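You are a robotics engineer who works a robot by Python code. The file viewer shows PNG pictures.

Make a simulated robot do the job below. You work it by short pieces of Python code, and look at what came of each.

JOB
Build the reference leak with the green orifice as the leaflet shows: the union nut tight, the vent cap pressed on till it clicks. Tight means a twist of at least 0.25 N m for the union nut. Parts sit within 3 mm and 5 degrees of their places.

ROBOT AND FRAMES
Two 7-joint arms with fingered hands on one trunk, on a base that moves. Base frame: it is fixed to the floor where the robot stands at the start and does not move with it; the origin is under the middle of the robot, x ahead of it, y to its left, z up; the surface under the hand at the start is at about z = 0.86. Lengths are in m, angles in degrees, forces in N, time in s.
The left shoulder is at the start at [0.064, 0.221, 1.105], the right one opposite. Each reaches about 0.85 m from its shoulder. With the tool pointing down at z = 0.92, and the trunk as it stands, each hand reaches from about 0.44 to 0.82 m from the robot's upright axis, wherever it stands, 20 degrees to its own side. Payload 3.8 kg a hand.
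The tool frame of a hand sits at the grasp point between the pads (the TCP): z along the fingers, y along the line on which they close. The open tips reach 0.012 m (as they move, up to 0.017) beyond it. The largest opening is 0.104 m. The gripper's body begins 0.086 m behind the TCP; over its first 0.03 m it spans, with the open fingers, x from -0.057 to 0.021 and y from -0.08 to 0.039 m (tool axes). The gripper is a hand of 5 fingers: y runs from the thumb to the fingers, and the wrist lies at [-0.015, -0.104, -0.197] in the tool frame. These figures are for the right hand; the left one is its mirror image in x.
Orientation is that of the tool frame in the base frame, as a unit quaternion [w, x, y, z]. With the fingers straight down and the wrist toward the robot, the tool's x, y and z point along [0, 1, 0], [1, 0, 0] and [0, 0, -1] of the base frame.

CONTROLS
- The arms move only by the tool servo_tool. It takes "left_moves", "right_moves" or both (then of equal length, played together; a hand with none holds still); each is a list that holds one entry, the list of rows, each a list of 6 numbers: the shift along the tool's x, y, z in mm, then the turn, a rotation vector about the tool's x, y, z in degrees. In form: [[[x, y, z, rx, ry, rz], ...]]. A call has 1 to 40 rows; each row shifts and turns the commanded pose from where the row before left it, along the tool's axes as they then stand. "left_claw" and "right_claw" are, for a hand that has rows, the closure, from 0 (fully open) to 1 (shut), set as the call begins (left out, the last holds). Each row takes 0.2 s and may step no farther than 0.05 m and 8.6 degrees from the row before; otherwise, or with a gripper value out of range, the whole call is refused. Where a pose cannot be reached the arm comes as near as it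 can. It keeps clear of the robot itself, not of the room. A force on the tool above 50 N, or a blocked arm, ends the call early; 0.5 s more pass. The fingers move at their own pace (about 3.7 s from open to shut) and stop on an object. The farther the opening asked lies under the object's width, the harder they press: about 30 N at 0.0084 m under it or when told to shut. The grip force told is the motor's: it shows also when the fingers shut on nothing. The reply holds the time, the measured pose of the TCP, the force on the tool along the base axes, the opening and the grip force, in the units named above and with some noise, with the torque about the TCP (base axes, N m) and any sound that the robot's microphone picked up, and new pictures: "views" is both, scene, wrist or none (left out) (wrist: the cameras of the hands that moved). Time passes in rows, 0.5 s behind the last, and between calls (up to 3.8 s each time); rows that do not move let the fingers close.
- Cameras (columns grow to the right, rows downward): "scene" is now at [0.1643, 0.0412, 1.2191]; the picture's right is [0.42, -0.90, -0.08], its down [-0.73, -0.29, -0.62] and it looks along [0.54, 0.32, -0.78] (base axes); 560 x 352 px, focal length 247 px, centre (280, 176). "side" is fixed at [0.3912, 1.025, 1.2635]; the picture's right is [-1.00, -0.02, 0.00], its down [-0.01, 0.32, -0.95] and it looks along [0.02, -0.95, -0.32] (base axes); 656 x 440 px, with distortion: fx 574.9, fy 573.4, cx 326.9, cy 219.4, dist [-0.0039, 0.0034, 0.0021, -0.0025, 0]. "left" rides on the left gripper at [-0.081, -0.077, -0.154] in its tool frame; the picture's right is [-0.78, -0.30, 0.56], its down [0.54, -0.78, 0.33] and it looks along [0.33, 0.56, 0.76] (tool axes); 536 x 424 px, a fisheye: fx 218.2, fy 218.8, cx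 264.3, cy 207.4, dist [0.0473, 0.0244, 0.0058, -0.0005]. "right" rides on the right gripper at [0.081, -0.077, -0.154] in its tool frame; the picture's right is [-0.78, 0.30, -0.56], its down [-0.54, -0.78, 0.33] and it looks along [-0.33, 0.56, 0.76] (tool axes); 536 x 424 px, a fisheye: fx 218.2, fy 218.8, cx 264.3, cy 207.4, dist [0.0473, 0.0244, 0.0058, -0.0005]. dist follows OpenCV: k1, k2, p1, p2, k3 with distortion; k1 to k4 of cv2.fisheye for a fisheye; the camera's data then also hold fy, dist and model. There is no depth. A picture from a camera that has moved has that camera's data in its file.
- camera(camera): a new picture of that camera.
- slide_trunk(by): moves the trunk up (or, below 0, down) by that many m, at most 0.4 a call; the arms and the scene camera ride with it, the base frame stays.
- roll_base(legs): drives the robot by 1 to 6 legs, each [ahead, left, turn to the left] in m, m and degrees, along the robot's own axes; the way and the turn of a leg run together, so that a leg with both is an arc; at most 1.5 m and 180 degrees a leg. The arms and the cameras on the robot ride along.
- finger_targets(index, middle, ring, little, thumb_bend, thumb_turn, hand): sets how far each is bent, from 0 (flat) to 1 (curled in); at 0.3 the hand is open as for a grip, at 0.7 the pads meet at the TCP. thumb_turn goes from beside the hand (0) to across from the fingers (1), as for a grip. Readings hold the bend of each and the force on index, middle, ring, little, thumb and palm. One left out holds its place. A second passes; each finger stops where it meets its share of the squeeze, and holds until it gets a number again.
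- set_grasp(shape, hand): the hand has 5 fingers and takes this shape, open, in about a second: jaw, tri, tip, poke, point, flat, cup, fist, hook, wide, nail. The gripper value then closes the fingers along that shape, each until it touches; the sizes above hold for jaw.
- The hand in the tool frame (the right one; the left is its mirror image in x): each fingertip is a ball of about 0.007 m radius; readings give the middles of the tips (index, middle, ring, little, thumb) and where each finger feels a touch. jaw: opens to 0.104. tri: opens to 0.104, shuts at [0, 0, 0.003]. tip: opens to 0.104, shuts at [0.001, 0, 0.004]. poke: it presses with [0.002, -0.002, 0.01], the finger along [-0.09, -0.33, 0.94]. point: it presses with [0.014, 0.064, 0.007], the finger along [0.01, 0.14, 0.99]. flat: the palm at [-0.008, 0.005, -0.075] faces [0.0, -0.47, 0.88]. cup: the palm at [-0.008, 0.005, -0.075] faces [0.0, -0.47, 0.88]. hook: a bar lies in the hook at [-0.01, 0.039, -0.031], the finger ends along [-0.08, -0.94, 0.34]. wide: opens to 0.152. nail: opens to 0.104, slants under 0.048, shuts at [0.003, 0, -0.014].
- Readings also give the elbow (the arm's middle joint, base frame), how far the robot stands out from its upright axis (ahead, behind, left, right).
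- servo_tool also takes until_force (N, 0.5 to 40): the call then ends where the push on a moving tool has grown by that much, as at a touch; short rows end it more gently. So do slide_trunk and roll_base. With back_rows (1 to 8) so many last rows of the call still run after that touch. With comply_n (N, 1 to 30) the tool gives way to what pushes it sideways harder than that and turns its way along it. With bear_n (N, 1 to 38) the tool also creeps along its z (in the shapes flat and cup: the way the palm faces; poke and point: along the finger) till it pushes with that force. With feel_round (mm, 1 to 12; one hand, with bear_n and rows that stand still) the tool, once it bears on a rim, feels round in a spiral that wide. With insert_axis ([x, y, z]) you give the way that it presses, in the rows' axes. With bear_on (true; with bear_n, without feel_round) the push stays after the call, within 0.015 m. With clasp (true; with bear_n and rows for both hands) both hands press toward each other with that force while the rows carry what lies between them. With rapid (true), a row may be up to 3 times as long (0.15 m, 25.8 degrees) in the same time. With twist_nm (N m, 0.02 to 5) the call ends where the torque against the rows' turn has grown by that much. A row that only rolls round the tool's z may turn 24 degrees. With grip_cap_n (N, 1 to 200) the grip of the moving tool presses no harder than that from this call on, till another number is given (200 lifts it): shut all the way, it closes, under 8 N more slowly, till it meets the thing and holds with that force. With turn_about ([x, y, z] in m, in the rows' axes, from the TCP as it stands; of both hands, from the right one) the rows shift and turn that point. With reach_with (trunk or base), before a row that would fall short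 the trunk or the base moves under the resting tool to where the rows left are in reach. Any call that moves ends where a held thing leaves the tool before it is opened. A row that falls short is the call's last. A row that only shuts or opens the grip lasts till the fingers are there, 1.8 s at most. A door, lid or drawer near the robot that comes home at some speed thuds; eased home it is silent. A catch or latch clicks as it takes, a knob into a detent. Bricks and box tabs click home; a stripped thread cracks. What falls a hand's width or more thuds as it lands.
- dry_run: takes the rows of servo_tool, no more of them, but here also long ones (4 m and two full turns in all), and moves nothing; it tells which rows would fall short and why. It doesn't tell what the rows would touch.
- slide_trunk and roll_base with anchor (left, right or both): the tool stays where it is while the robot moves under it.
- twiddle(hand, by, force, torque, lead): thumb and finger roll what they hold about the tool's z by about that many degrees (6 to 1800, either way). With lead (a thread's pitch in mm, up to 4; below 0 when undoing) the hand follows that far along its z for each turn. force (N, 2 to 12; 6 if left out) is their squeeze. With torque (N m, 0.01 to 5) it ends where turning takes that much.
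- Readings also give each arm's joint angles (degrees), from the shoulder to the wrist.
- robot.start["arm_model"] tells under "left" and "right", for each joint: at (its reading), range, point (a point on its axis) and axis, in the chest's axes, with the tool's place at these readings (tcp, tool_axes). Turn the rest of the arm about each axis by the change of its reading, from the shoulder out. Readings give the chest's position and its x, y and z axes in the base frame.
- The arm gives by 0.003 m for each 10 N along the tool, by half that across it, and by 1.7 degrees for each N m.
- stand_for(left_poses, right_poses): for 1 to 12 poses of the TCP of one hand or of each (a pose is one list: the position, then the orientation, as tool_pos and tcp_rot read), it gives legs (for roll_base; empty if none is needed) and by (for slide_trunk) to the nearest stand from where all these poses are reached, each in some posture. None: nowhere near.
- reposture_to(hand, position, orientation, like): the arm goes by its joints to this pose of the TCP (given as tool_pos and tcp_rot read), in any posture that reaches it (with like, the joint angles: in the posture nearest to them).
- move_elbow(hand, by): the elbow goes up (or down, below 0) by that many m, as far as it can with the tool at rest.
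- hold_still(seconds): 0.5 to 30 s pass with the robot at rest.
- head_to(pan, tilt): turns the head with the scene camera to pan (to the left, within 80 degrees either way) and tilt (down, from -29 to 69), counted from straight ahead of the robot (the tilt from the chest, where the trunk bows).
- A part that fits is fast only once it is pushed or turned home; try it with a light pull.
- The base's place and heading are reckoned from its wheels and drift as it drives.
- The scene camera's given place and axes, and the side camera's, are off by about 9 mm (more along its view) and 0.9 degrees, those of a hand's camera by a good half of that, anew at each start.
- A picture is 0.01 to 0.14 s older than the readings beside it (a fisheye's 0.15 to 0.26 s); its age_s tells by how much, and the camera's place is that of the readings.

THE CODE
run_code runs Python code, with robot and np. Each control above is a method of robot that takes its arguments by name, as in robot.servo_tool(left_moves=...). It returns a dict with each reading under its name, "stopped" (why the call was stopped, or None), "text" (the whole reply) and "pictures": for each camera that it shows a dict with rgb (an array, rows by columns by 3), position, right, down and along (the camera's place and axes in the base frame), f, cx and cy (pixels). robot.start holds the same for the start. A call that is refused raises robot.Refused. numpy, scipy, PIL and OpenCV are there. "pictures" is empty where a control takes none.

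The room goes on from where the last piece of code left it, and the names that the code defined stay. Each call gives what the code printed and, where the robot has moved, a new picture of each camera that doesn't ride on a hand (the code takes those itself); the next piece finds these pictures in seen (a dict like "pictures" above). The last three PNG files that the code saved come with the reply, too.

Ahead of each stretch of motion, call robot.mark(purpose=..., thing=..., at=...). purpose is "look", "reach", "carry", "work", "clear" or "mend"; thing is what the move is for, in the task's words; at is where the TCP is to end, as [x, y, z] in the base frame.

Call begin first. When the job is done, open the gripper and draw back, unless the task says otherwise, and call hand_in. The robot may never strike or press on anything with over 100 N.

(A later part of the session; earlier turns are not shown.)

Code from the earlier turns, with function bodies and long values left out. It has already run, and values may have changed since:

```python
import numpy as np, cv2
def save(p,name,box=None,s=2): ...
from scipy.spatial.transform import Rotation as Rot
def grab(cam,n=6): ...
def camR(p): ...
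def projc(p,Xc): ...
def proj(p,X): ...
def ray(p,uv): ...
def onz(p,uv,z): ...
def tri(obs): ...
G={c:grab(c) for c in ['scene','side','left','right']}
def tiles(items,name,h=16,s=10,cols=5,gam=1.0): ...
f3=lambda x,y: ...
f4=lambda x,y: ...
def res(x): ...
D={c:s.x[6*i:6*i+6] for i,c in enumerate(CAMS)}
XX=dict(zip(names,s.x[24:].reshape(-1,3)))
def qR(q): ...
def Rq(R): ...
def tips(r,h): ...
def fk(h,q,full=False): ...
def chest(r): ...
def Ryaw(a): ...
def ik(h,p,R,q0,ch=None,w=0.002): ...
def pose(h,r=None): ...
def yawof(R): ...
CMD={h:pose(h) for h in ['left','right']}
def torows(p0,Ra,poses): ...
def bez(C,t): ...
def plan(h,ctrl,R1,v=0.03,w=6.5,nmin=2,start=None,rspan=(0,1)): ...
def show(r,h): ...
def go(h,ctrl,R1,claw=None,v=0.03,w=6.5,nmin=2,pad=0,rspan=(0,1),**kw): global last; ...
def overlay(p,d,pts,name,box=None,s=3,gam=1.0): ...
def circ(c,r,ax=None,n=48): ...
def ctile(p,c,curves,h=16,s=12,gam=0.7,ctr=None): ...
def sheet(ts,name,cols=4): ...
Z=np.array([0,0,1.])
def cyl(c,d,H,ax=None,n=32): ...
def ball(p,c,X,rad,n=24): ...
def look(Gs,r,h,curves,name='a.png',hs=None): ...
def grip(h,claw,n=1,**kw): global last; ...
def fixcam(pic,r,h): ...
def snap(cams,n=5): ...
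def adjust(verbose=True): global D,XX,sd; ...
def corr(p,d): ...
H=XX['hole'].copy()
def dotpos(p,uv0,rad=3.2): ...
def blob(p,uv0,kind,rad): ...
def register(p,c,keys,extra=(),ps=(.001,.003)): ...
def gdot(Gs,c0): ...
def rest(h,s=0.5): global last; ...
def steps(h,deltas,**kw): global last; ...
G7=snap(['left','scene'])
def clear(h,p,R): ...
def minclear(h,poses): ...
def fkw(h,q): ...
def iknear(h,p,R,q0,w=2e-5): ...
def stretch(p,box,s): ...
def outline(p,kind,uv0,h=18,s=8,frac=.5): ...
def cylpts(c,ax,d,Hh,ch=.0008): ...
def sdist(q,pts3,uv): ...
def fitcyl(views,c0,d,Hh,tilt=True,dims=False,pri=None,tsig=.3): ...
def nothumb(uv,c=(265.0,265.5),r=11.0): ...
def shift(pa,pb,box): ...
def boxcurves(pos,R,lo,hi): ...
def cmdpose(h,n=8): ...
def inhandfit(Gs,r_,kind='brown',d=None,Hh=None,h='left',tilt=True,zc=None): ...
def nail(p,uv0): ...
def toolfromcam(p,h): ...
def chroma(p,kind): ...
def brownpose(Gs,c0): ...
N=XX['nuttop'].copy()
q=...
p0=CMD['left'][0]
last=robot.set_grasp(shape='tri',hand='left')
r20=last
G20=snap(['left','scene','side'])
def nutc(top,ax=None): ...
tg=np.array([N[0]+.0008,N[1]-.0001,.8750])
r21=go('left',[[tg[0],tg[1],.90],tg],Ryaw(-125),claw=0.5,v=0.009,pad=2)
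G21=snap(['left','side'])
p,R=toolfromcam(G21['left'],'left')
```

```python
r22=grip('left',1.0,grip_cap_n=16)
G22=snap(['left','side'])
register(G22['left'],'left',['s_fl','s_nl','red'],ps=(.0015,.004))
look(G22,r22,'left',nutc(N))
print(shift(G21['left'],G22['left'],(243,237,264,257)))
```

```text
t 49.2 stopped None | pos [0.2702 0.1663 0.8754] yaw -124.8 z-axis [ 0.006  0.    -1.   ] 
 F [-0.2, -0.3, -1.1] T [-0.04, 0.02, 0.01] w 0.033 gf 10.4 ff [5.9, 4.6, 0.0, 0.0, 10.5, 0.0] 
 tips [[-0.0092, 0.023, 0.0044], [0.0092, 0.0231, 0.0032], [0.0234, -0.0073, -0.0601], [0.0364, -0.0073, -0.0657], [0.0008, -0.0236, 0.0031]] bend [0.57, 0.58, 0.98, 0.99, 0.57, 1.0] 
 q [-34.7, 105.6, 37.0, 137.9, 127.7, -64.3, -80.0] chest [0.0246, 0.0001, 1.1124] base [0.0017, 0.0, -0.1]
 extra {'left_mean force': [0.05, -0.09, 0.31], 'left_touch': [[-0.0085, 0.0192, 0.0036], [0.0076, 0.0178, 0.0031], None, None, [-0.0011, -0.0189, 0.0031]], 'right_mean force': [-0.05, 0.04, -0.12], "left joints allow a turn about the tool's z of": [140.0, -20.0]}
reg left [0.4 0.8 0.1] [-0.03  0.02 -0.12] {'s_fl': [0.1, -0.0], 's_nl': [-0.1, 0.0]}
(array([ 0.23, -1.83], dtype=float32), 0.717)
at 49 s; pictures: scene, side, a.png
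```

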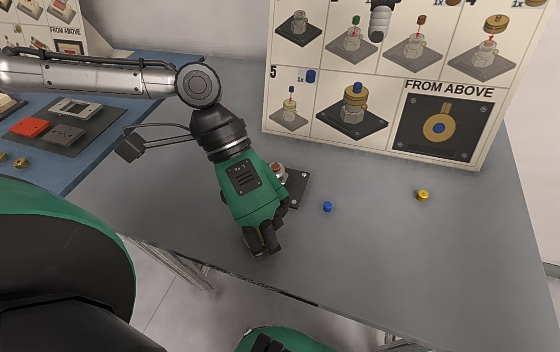

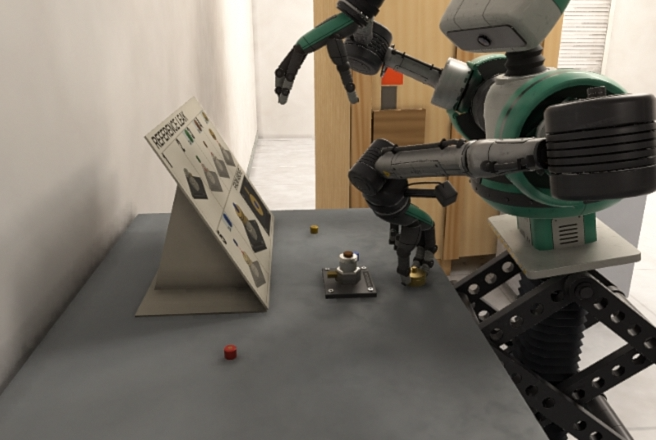

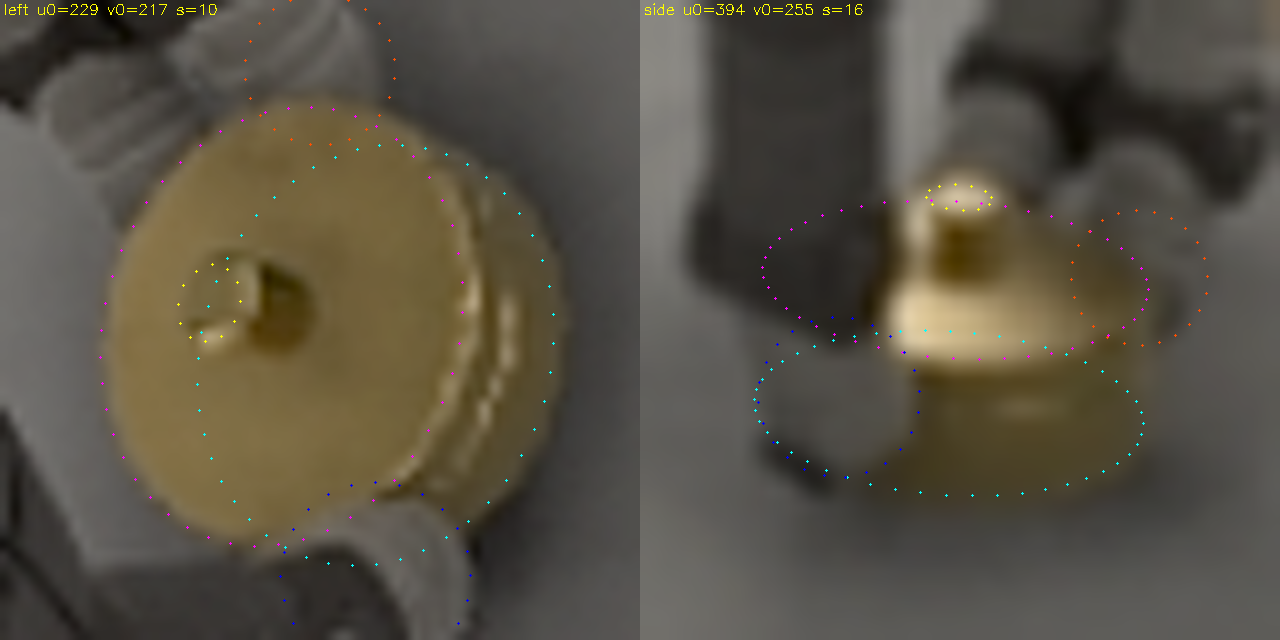

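```python
on=np.array([-.0006,.0008,0]);Rn=Ryaw(-58);tg=np.array([H[0],H[1],.935])-Rn@on
p0=CMD['left'][0]
ctrl=[[p0[0],p0[1],.96],[p0[0]+.03,p0[1],.98],[tg[0],tg[1],.985],tg]
rows,poses=plan('left',ctrl,Rn,v=.025,w=7,rspan=(.2,.97));d=robot.dry_run(left_moves=[rows+[[0,0,20,0,0,0]]+[[0,0,0,0,0,25.]]*5])['text'];print(d,[p.round(3).tolist() for p,_ in poses])
if d.startswith('every'):
    robot.mark(purpose='carry',thing='union nut',at=[float(tg[0]),float(tg[1]),0.921])
    r23=go('left',ctrl,Rn,v=.025,w=7,rspan=(.2,.97),pad=2)
    G23=snap(['left','scene','side'])
    register(G23['left'],'left',['s_fl','s_nl','s_nr','blue','yellow'],ps=(.0015,.004))
    register(G23['scene'],'scene',['s_fr','s_nl','s_nr','blue','yellow'],ps=(.0004,.001))
    p,R=toolfromcam(G23['left'],'left');nt=p+R@np.array([-.0006,.0008,-.0113]);print(p,R[:,2],(nt-H)*1000)
    def nlook(Gs,nt,ax=None):
        sheet([ctile(Gs[c],c,nutc(nt,ax)+[circ(H,.015)],h=hh,s=640//(2*hh)) for c,hh in [('left',32),('scene',20),('side',20)]],'a.png',3)
    nlook(G23,nt)
```

```text
every row is in reach
left fingertips at the last pose, as now bent (base frame): [[0.354, 0.19, 0.911], [0.353, 0.172, 0.911], [0.382, 0.155, 0.975], [0.383, 0.143, 0.981], [0.401, 0.178, 0.912]] [[0.271, 0.166, 0.877], [0.271, 0.166, 0.882], [0.272, 0.166, 0.891], [0.273, 0.166, 0.903], [0.276, 0.166, 0.918], [0.28, 0.167, 0.932], [0.288, 0.167, 0.946], [0.298, 0.168, 0.957], [0.31, 0.17, 0.965], [0.325, 0.171, 0.969], [0.339, 0.173, 0.97], [0.354, 0.176, 0.967], [0.367, 0.178, 0.96], [0.374, 0.179, 0.95], [0.377, 0.179, 0.942], [0.378, 0.18, 0.937], [0.378, 0.18, 0.935]]
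t 53.2 stopped None | pos [0.3776 0.1797 0.9342] yaw -57.7 z-axis [ 0.006  0.002 -1.   ] 
 F [0.3, -0.3, -0.9] T [-0.02, 0.0, -0.01] w 0.0317 gf 16.1 ff [8.1, 6.4, 0.0, 0.0, 13.9, 0.0] 
 tips [[-0.0084, 0.0229, 0.0044], [0.0091, 0.0229, 0.0036], [0.025, -0.0043, -0.0657], [0.0372, -0.0068, -0.0707], [-0.0001, -0.0247, 0.0025]] bend [0.58, 0.59, 1.0, 1.0, 0.57, 1.0] 
 q [-19.1, 93.6, 35.1, 138.8, 100.6, -54.1, -8.6] chest [0.0248, 0.0001, 1.1124] base [0.0017, 0.0, -0.1]
 extra {'left_mean force': [-0.15, -0.1, -0.84], 'left_touch': [[-0.0071, 0.0184, 0.0036], [0.0067, 0.0177, 0.0046], None, None, [-0.0006, -0.0199, 0.003]], 'right_mean force': [-0.04, -0.03, -0.15], "left joints allow a turn about the tool's z of": [180.0, -10.0]}
reg left [0.  0.5 0.2] [0.02 0.   0.03] {'s_nl': [0.0, -0.0], 's_nr': [0.0, 0.1], 'blue': [-0.1, 0.0], 'yellow': [0.0, -0.1]}
reg scene [ 0.1 -0.1  0. ] [ 0.01  0.01 -0.  ] {'s_fr': [-0.0, -0.1], 's_nl': [0.0, 0.0], 's_nr': [-0.0, -0.1], 'blue': [0.0, 0.1]}
[0.37770208 0.18007365 0.93390019] [ 0.00598699  0.00167738 -0.99998067] [-0.1651134   0.51011272 34.27240639]
at 53 s; pictures: scene, side, a.png
```

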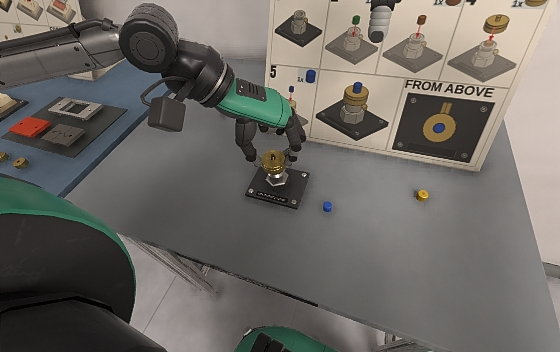

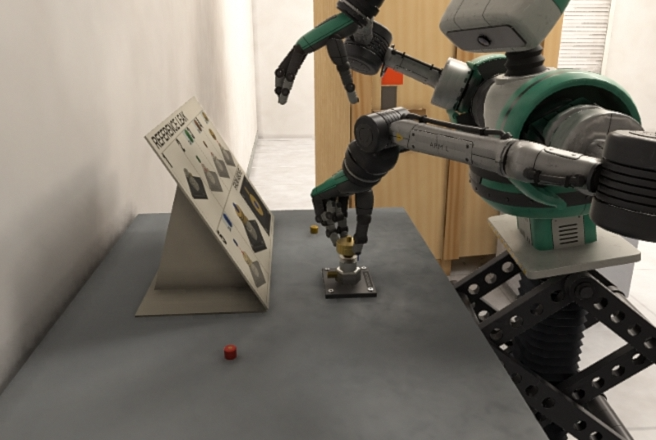

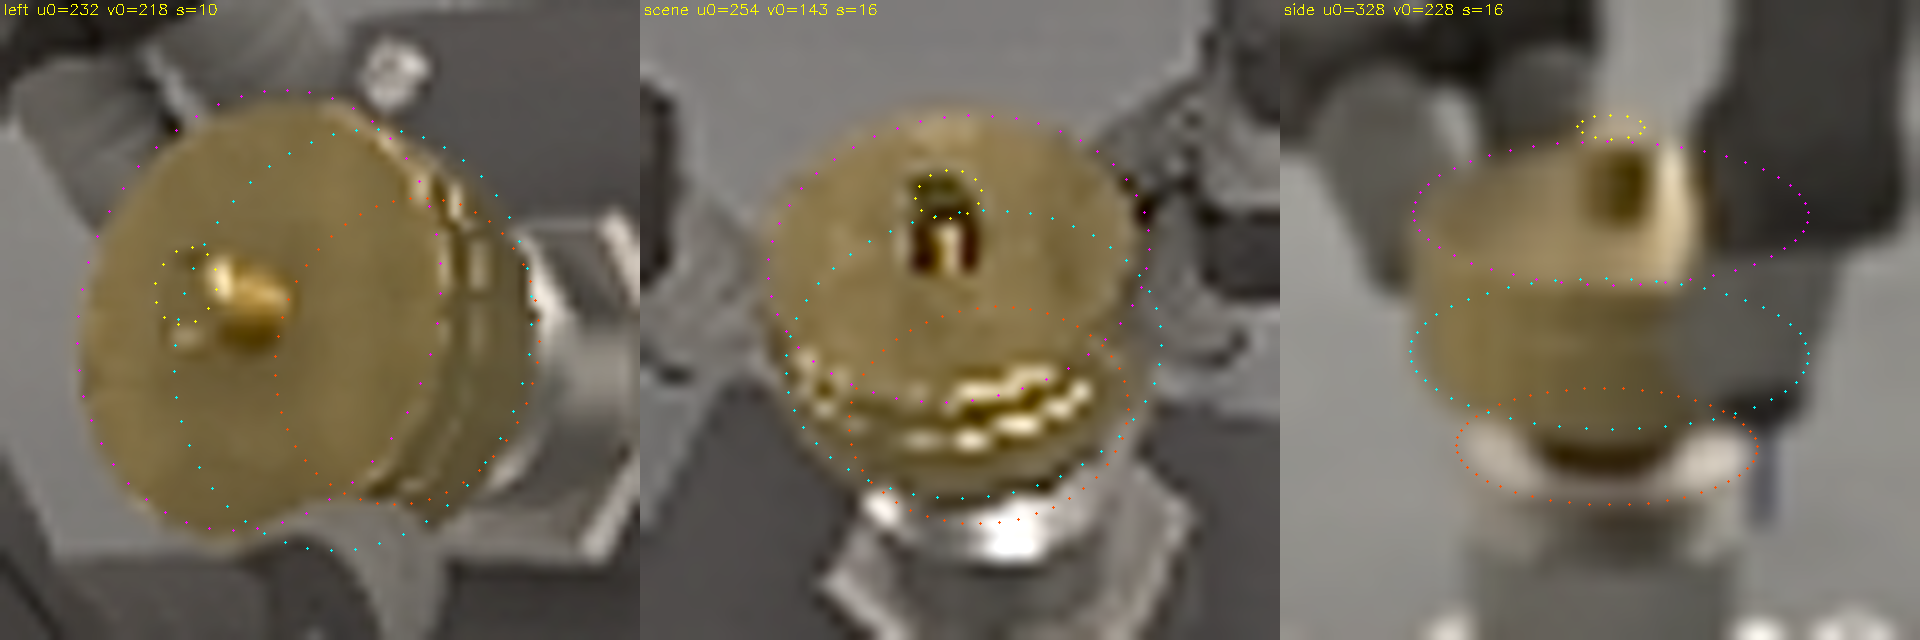

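```python
def nutviews(Gs,c0,cams):
    vs=[]
    for c in cams:
        q=corr(Gs[c],D[c]);h=int(q['f']*.022/np.linalg.norm(c0-q['position'])*1.45)+2
        uv=outline(Gs[c],'brown',proj(q,c0+np.array([.006,.008,.0075]))[0],h=h+8,s=6,frac=.5)
        sd_=sdist(q,cylpts(c0,Z,.040,.015),uv);vs.append((q,uv[np.abs(sd_)<(2.5 if c=='left' else 1.5)]))
    return vs
c0=N-Z*.0165
vs=nutviews(G21,c0,['left'])+nutviews(G,c0,['scene','side'])+nutviews(G7,c0,['left'])
cN,_,dN,hN=fitcyl(vs,c0,.040,.015,tilt=True,dims=True);print((cN-c0)*1000)
c0=nt-Z*.0165
for cams in [['left','scene'],['left','scene','side']]:
    c_,a_,_,_=fitcyl(nutviews(G23,c0,cams),c0,dN,hN);print((c_-H)*1000)
nlook(G23,c_+a_*.0165,a_)
```

```text
c [0.2704 0.1668 0.87  ] tilt xy deg [4.3 4.3] d,H 0.0397 0.0158 bias [-0.  0.  0. -0.] med 0.41
[-0.21443756  0.62780532  0.61668102]
c [0.3776 0.1798 0.9277] tilt xy deg [-4.2 -2.5] d,H 0.0397 0.0158 bias [-0.22 -0.38] med 0.26
[-0.14286899  1.27185292 16.74979322]
c [0.3771 0.1798 0.9284] tilt xy deg [-3.  -1.3] d,H 0.0397 0.0158 bias [-0.29 -0.41  0.6 ] med 0.28
[-0.60683916  1.28181373 17.45391615]
at 53 s; pictures: a.png
```

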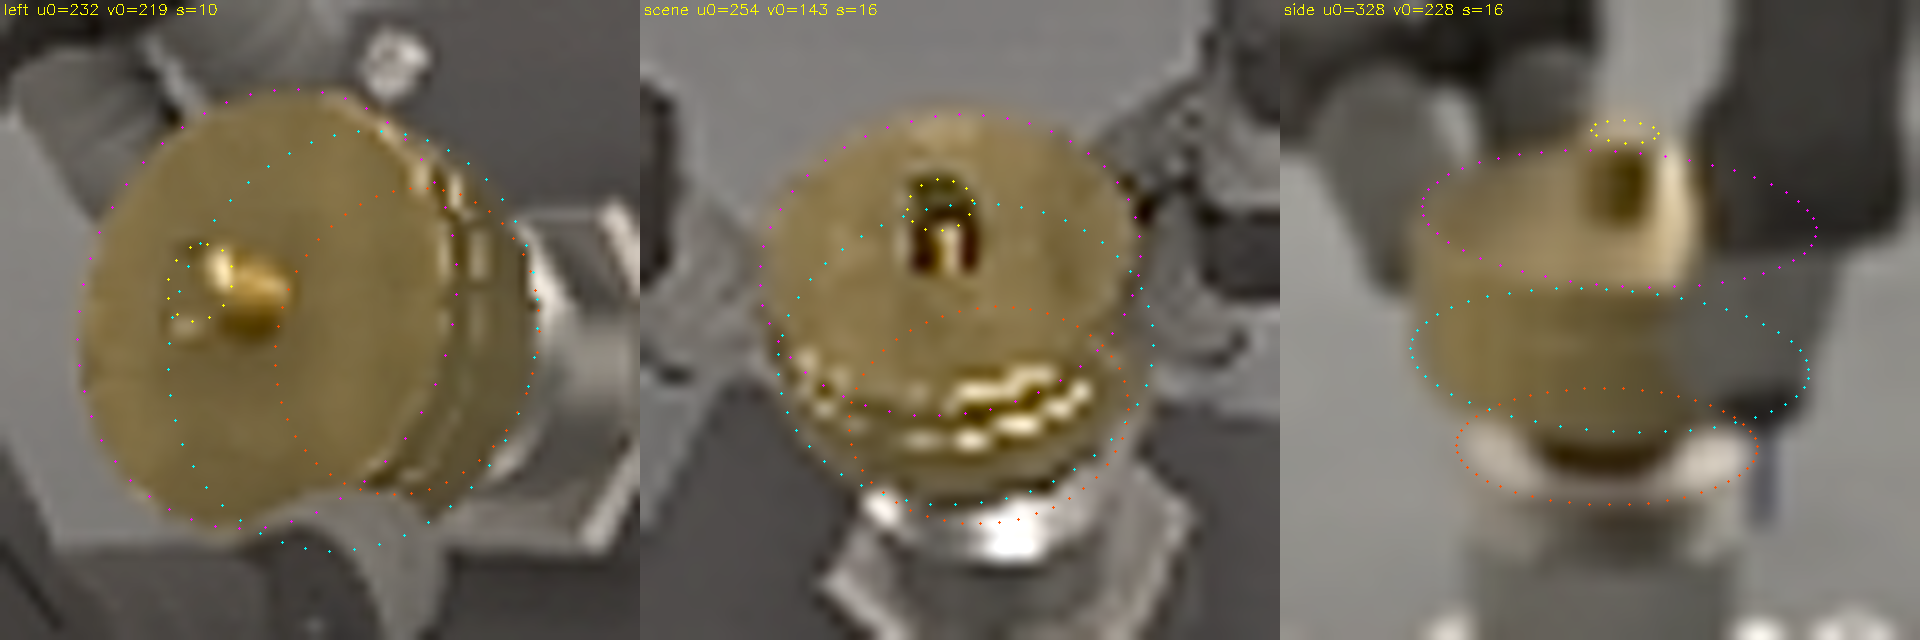

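```python
r24=steps('left',[[.2,-.7,-2],[.1,-.6,-3],[0,0,-2.5],[0,0,-1.5]]+[[0,0,-.8]]*13+[[0,0,0]]*2,until_force=3)
G24=snap(['left','scene','side'])
def regs(Gs,lk=('s_fl','s_nl','s_nr','blue','yellow'),sk=('s_fr','s_nl','s_nr','blue','yellow')):
    register(Gs['left'],'left',lk,ps=(.0015,.004))
    if 'scene' in Gs: register(Gs['scene'],'scene',sk,ps=(.0004,.001))
    p,R=toolfromcam(Gs['left'],'left');print('tool by camera',p.round(4),R[:,2].round(3));return p,R
p,R=regs(G24);on=np.array([-.0003,.0001,-.0113]);nt=p+R@on;print((nt-H)*1000,'bottom',(nt[2]-.024-H[2])*1000)
nlook(G24,nt)
```

```text
t 54.9 stopped stopped in row 6 (left hand): the force on the tool changed by as much as was asked; the commanded pose now lies on the row's line, as far along as the tool got | pos [0.3785 0.1775 0.9252] yaw -57.7 z-axis [ 0.005  0.004 -1.   ] 
 F [0.8, -0.2, -1.4] T [0.0, 0.01, 0.01] w 0.0313 gf 16.3 ff [8.1, 6.9, 0.0, 0.0, 13.6, 0.1] 
 tips [[-0.0084, 0.0229, 0.0044], [0.0091, 0.0229, 0.0036], [0.025, -0.0043, -0.0657], [0.0372, -0.0068, -0.0707], [0.0004, -0.0235, 0.003]] bend [0.58, 0.59, 1.0, 1.0, 0.58, 1.0] 
 q [-20.0, 94.0, 34.0, 139.0, 99.1, -52.5, -8.4] chest [0.025, 0.0001, 1.1124] base [0.0017, 0.0, -0.1]
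 extra {'left_touch': [[-0.0083, 0.019, 0.0043], [0.0067, 0.0191, 0.0046], None, None, [0.0002, -0.0194, 0.0033]], "left joints allow a turn about the tool's z of": [180.0, -10.0], 'stopped in row 6 (left hand)': "the force on the tool changed by as much as was asked; the commanded pose now lies on the row's line, as far along as the tool got"}
reg left [0.1 1.8 0.1] [ 0.14 -0.05  0.07] {'s_fl': [-0.0, -1.6], 's_nl': [-0.0, 0.1], 's_nr': [0.3, 0.3], 'blue': [-0.1, 0.0], 'yellow': [-0.1, -0.1]}
reg scene [ 0.1 -0.   0. ] [ 0.01  0.01 -0.  ] {'s_fr': [0.0, -0.0], 's_nl': [0.1, 0.1], 's_nr': [-0.1, -0.1], 'blue': [0.0, -0.0]}
tool by camera [0.3787 0.1787 0.9247] [ 0.007  0.002 -1.   ]
[ 0.73634348 -0.11349705 25.06346901] bottom 1.0634690141111403
at 55 s; pictures: scene, side, a.png
```

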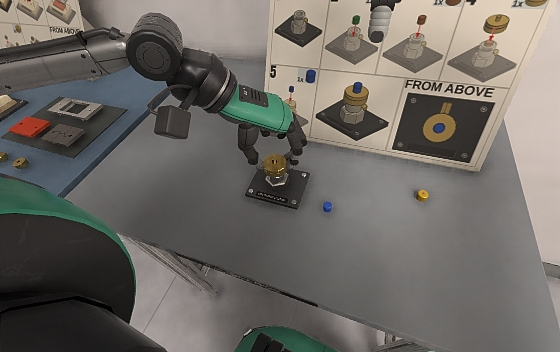

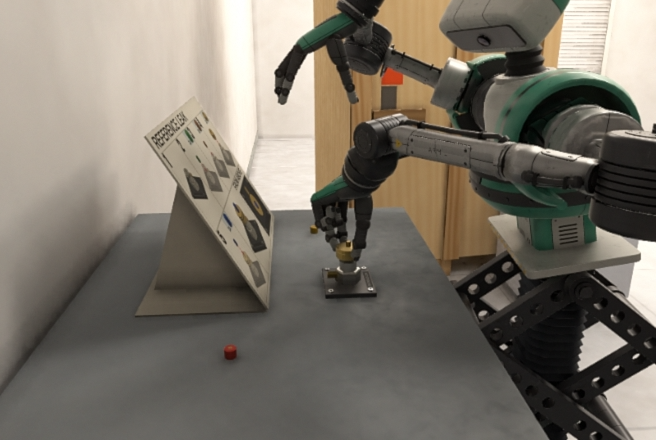

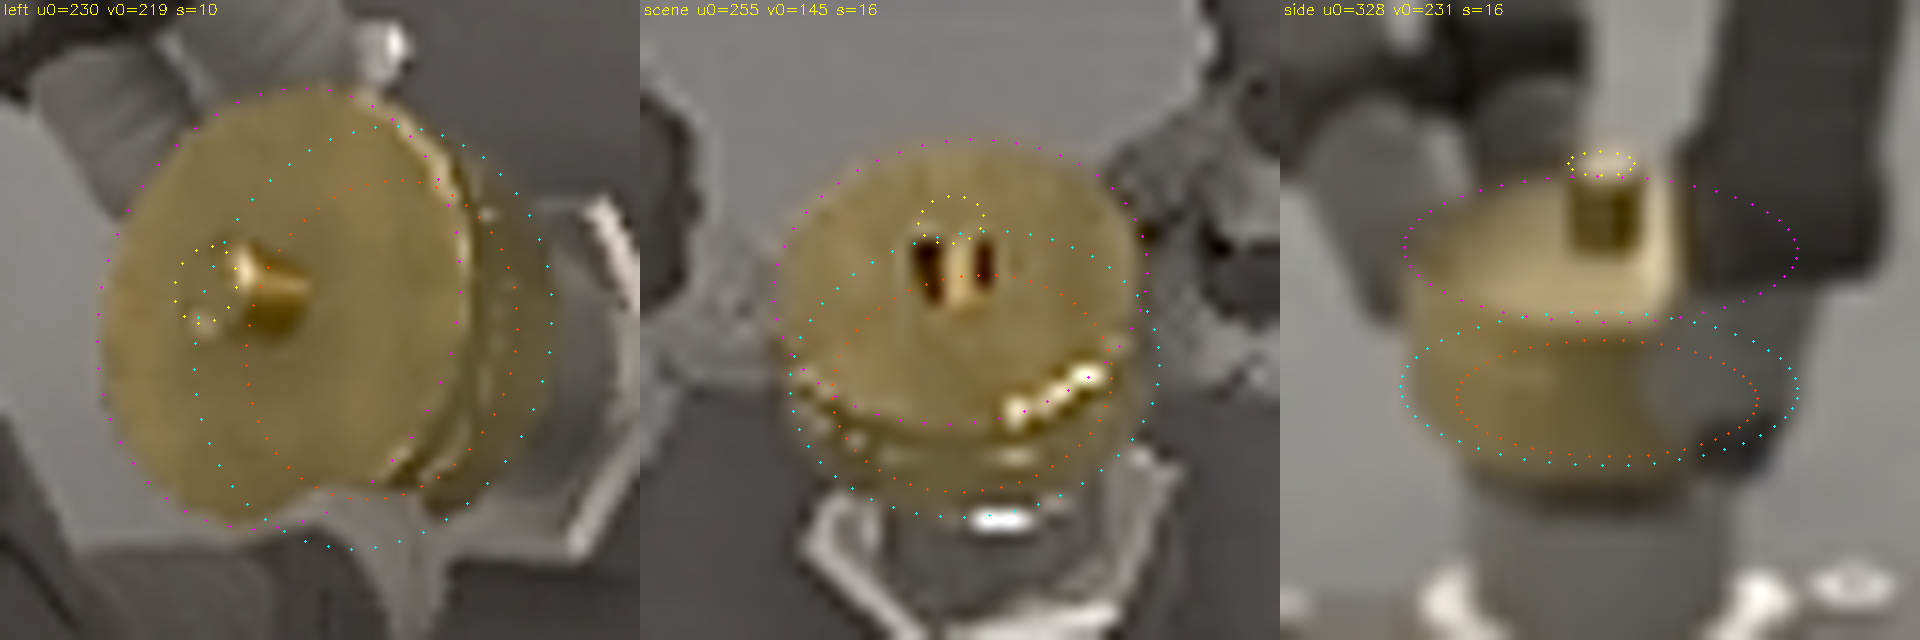

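```python
r25=steps('left',[[-.5,0,0]]+[[0,0,0]]*4,bear_n=4)
print(r25['text'][-400:])
G25=snap(['left','scene','side'])
p,R=regs(G25,lk=('s_nl','s_nr','blue','yellow'));nt=p+R@on;print((nt-H)*1000,'bottom',(nt[2]-.024-H[2])*1000)
nlook(G25,nt)
```

```text
t 56.0 stopped None | pos [0.379  0.1792 0.9245] yaw -57.7 z-axis [ 0.008  0.002 -1.   ] 
 F [3.8, -0.2, 3.1] T [-0.04, -0.01, -0.01] w 0.0324 gf 16.0 ff [9.1, 8.2, 0.0, 0.0, 14.5, 0.1] 
 tips [[-0.0084, 0.0229, 0.0044], [0.0086, 0.022, 0.0032], [0.025, -0.0043, -0.0657], [0.0372, -0.0068, -0.0707], [0.0012, -0.0246, 0.0013]] bend [0.58, 0.59, 1.0, 1.0, 0.58, 1.0] 
 q [-20.1, 93.6, 33.8, 139.0, 98.8, -52.5, -8.5] chest [0.0249, -0.0, 1.1124] base [0.0017, 0.0, -0.1]
 extra {'left_mean force': [2.93, -0.61, 2.76], 'left_touch': [[-0.0078, 0.0191, 0.0036], [0.0061, 0.018, 0.0024], None, None, [-0.0002, -0.019, 0.0028]], 'right_mean force': [-0.04, -0.04, -0.03], "left joints allow a turn about the tool's z of": [180.0, -10.0]}
-103.9, 110.8, -97.4]
right_elbow: [0.336, -0.2637, 1.213]
left joints allow a turn about the tool's z of: [180.0, -10.0]
trunk travel left (down, up): [-0.187, 0.269]
robot x, y, heading: [0.0017, 0.0, -0.1]
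stands out: [0.504, 0.318, 0.58, 0.323]
chest position: [0.0249, -0.0, 1.1124]
chest axes: [[0.9819, -0.0001, -0.1894], [0.0001, 1.0, 0.0], [0.1894, 0.0, 0.9819]]
head pan, tilt: [25.4, 41.7]
reg left [0.8 0.4 0.4] [ 0.13  0.01 -0.03] {'s_nl': [0.0, -0.1], 's_nr': [0.0, 0.2], 'blue': [-0.1, 0.1], 'yellow': [0.0, -0.1]}
reg scene [ 0.  -0.1  0. ] [ 0.01  0.01 -0.  ] {'s_fr': [0.0, -0.1], 's_nl': [0.1, 0.1], 's_nr': [-0.2, -0.0], 'blue': [0.0, 0.0]}
tool by camera [0.3786 0.1789 0.9237] [ 0.008  0.    -1.   ]
[ 0.63612625  0.12924197 24.03550808] bottom 0.035508075895474
at 56 s; pictures: scene, side, a.png
```

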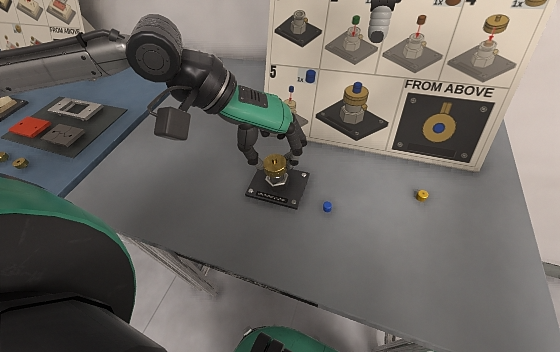

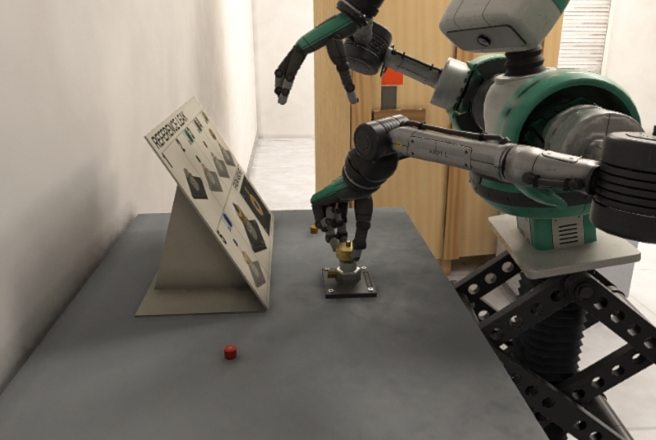

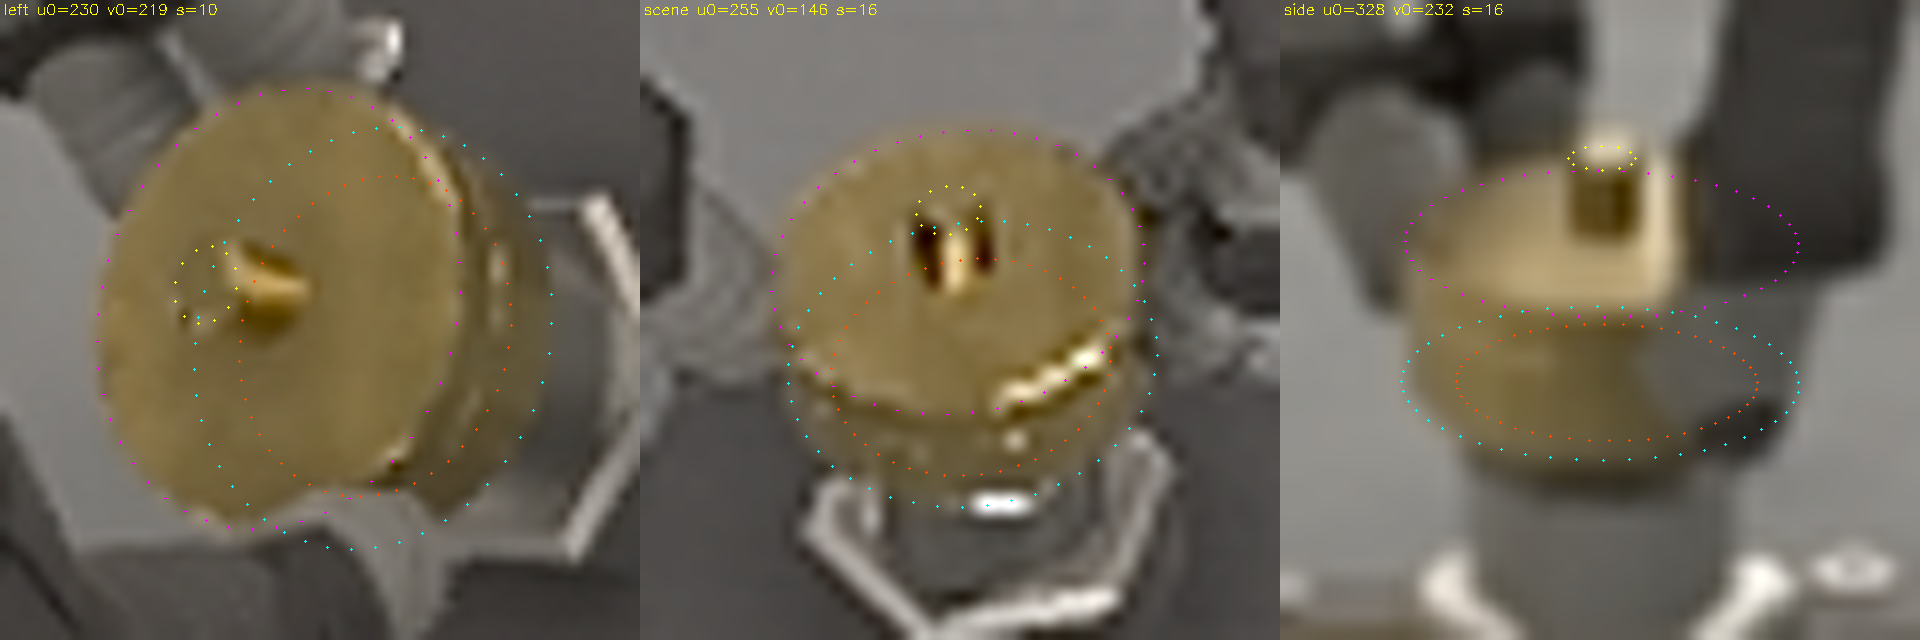

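```python
robot.mark(purpose='work',thing='union nut',at=[0.378,0.179,0.92])
def turn(h,degs,about=(-.0003,.0001,0),dz=0,shifts=None,**kw):
    global last
    p,R=CMD[h];rows=[];Rk=R
    for i,a in enumerate(degs):
        d=Rk.T@(np.array(shifts[i],float) if shifts is not None else np.zeros(3))
        rows.append([float(d[0]),float(d[1]),float(d[2]+dz*a/360),0,0,float(a)]);Rk=Rk@Rot.from_euler('z',a,degrees=True).as_matrix()
    last=robot.servo_tool(**{h+'_moves':[rows]},turn_about=list(about),**kw)
    CMD[h]=(pose(h)[0],Rk if not last['stopped'] else Ryaw(yawof(pose(h)[1])))
    show(last,h);return last
r26=turn('left',[3,5,6,6,5,3,0],bear_n=4,twist_nm=0.15)
G26=snap(['left','scene','side'])
p,R=regs(G26,lk=('s_nl','s_nr','blue','yellow'));nt=p+R@on;print((nt-H)*1000,'bottom',(nt[2]-.024-H[2])*1000)
nlook(G26,nt)
```

```text
t 57.9 stopped None | pos [0.3775 0.1785 0.9249] yaw -85.6 z-axis [ 0.008  0.002 -1.   ] 
 F [5.1, -1.3, 2.5] T [-0.04, -0.01, 0.03] w 0.0323 gf 16.3 ff [8.5, 7.8, 0.1, 0.0, 14.8, 0.1] 
 tips [[-0.0084, 0.0229, 0.0044], [0.0086, 0.022, 0.0032], [0.025, -0.0043, -0.0657], [0.0372, -0.0068, -0.0707], [0.0003, -0.0243, 0.0021]] bend [0.58, 0.59, 1.0, 1.0, 0.56, 1.0] 
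 q [-26.4, 104.7, 37.1, 128.3, 125.7, -54.7, -49.7] chest [0.025, -0.0, 1.1124] base [0.0017, 0.0, -0.1]
 extra {'left_touch': [[-0.0071, 0.0191, 0.0042], [0.0071, 0.0182, 0.0033], None, None, [-0.0008, -0.0193, 0.0021]], "left joints allow a turn about the tool's z of": [150.0, -40.0]}
reg left [-0.   0.6  1.8] [-0.05 -0.21 -0.08] {'s_nl': [-0.1, -0.2], 's_nr': [0.1, 0.2], 'blue': [0.1, -0.0], 'yellow': [-0.2, 0.0]}
reg scene [ 0.1 -0.  -0. ] [ 0.01  0.01 -0.  ] {'s_fr': [0.0, -0.1], 's_nl': [0.1, 0.1], 's_nr': [-0.1, -0.1], 'blue': [0.0, 0.1]}
tool by camera [0.3791 0.1781 0.9237] [ 0.01   0.001 -1.   ]
[ 0.93735416 -0.59268095 24.02681019] bottom 0.026810190192461114
at 58 s; pictures: scene, side, a.png
```

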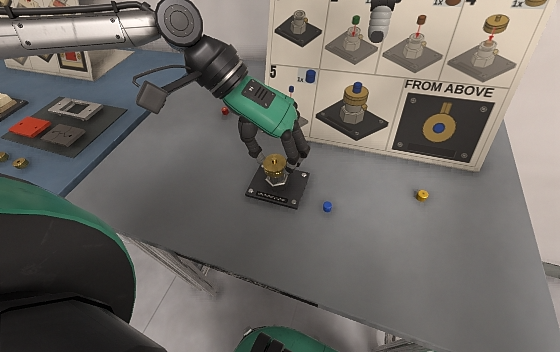

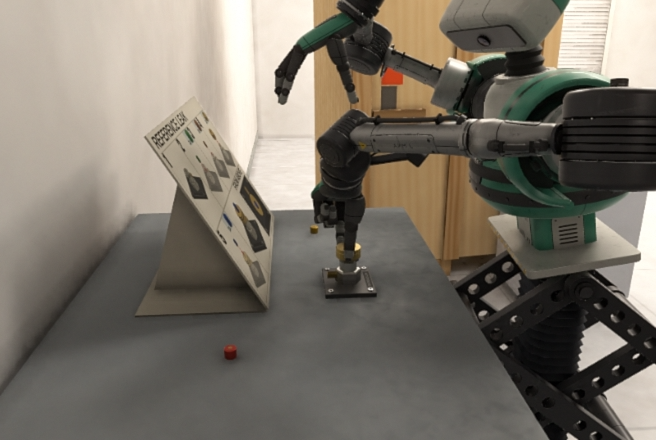

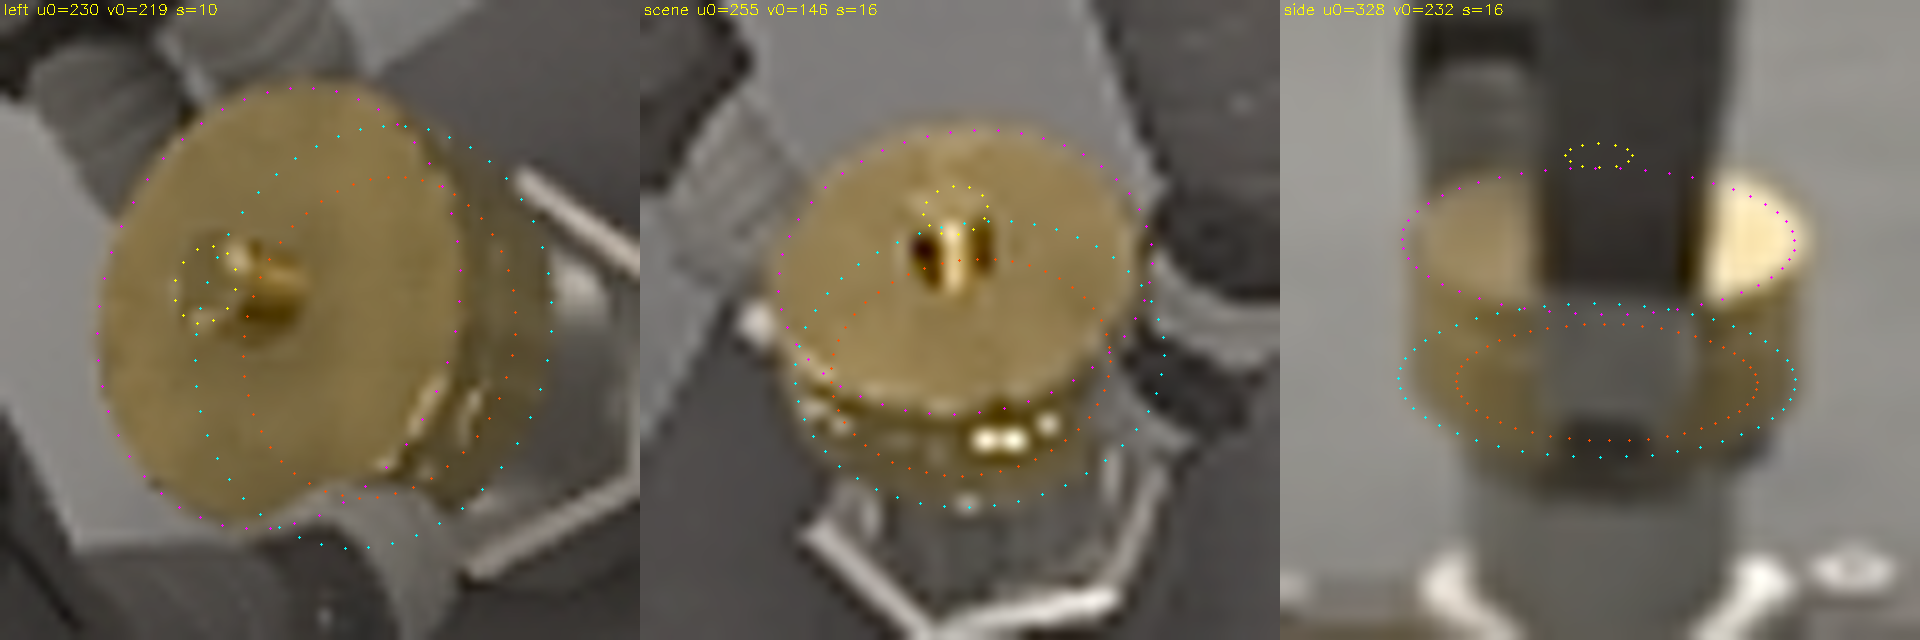

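```python
degs=[3,6,8,8,8,8,8,8,8,8,8,7,4,2,0];print(sum(degs))
sh=[[.2,-.05,0]]*3+[[0,0,0]]*(len(degs)-3)
r27=turn('left',degs,shifts=sh,dz=2,bear_n=3,twist_nm=0.2)
G27=snap(['left','scene','side'])
p,R=regs(G27,lk=('s_fl','s_nl','red'),sk=('blue','yellow','red'));nt=p+R@on;print((nt-H)*1000,'bottom',(nt[2]-.024-H[2])*1000)
nlook(G27,H+Z*.0245)
```

```text
94
t 61.1 stopped None | pos [0.3763 0.1775 0.9239] yaw -179.7 z-axis [-0.     0.003 -1.   ] 
 F [0.9, -5.6, 2.0] T [-0.01, -0.01, 0.04] w 0.0326 gf 16.3 ff [7.4, 7.8, 0.0, 0.1, 15.3, 0.0] 
 tips [[-0.0084, 0.0229, 0.0044], [0.0086, 0.022, 0.0032], [0.025, -0.0043, -0.0657], [0.0372, -0.0068, -0.0707], [-0.0003, -0.0236, 0.0018]] bend [0.58, 0.59, 1.0, 1.0, 0.57, 1.0] 
 q [-47.7, 137.7, 54.9, 106.0, 138.4, -95.5, -129.3] chest [0.0261, -0.0006, 1.1112] base [0.0017, 0.0, -0.1]
 extra {'left_touch': [[-0.0063, 0.0184, 0.0032], [0.007, 0.0174, 0.0029], None, None, [0.0008, -0.0194, 0.0028]], "left joints allow a turn about the tool's z of": [60.0, -130.0]}
reg left [0.4 0.7 0.6] [-0.08  0.04  0.02] {'s_fl': [-0.0, -0.1], 's_nl': [0.1, 0.1]}
reg scene [ 0.1 -0.  -0. ] [0.02 0.01 0.02] {'blue': [-0.0, 0.1], 'red': [0.1, -0.1]}
tool by camera [0.3769 0.1772 0.9228] [ 0.002  0.003 -1.   ]
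[-0.93956882 -1.09656729 23.20521416] bottom -0.7947858428900556
at 61 s; pictures: scene, side, a.png
```

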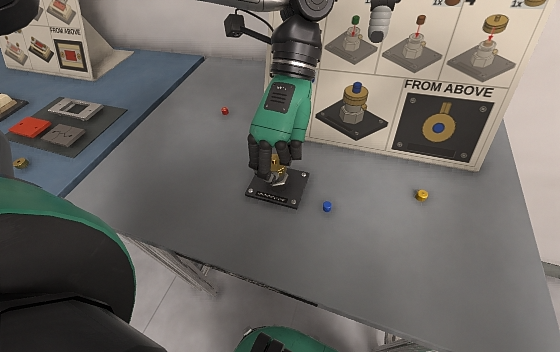

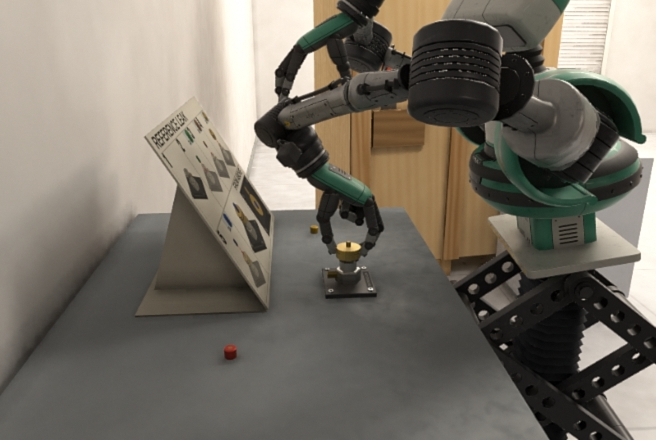

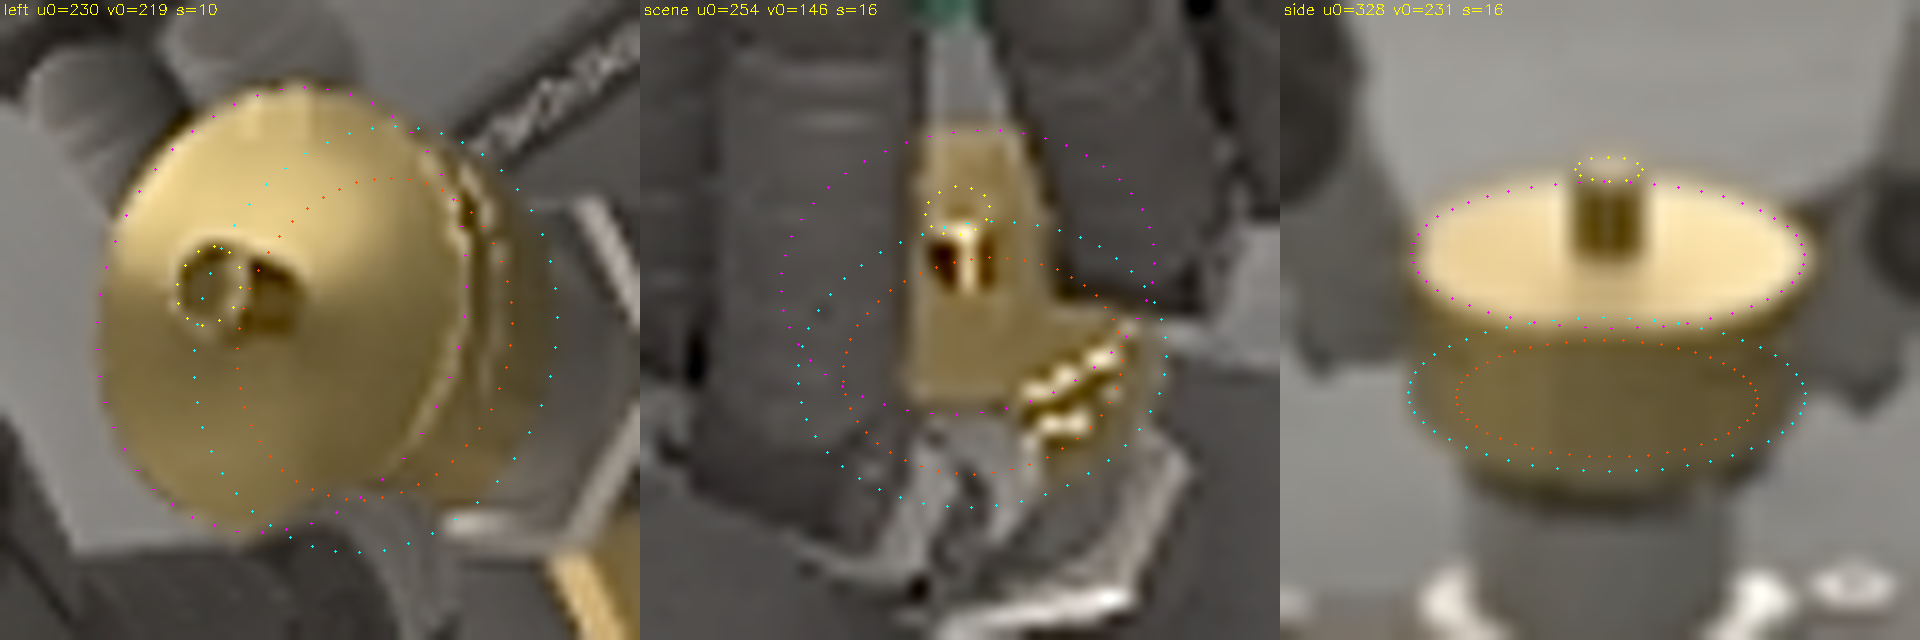

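```python
def back(total,shift=(0,0,0)):
    n=int(np.ceil(total/12))+3;u=(np.arange(n)+.5)/n;v=np.minimum(1,np.minimum(u,1-u)*n/3);degs=[0]+list(-total*v/v.sum())
    sh=[[0,0,0]]+[np.array(shift)/n]*n
    return turn('left',degs,about=(-.0005,0,0),shifts=sh,left_claw=0.48)
r28=back(122,(0,0,.5))
G28=snap(['left','scene','side'])
p,R=regs(G28,lk=('s_nl','s_nr','blue','yellow'));print(R.T@(H-p)*1000)
nlook(G28,H+Z*.0243)
```

```text
t 66.8 stopped None | pos [0.3775 0.1792 0.9234] yaw -57.7 z-axis [ 0.004  0.001 -1.   ] 
 F [0.1, -0.7, 0.4] T [0.02, -0.01, 0.02] w 0.0534 gf 0.1 ff [0.0, 0.0, 0.0, 0.1, 0.1, 0.0] 
 tips [[-0.0097, 0.034, 0.0042], [0.0096, 0.0342, 0.0042], [0.025, -0.0063, -0.0551], [0.0361, -0.0082, -0.0626], [-0.0009, -0.0354, 0.003]] bend [0.49, 0.5, 0.95, 0.96, 0.5, 1.0] 
 q [-16.1, 94.4, 29.5, 138.7, 99.5, -51.9, -9.0] chest [0.0244, 0.0008, 1.1132] base [0.0017, 0.0, -0.1]
 extra {"left joints allow a turn about the tool's z of": [180.0, -10.0]}
reg left [-0.   0.7  1.2] [0.32 0.04 0.55] {'s_nl': [-0.0, -0.2], 's_nr': [0.0, 0.3], 'blue': [-0.1, 0.1], 'yellow': [0.1, -0.2]}
reg scene [ 0.1 -0.1  0. ] [ 0.01  0.01 -0.  ] {'s_fr': [0.0, -0.1], 's_nl': [0.1, 0.0], 's_nr': [-0.1, -0.1], 'blue': [0.0, 0.1]}
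tool by camera [0.3785 0.1785 0.9226] [ 0.007  0.002 -1.   ]
[-0.69573033 -0.48150982 11.68919017]
at 67 s; pictures: scene, side, a.png
```

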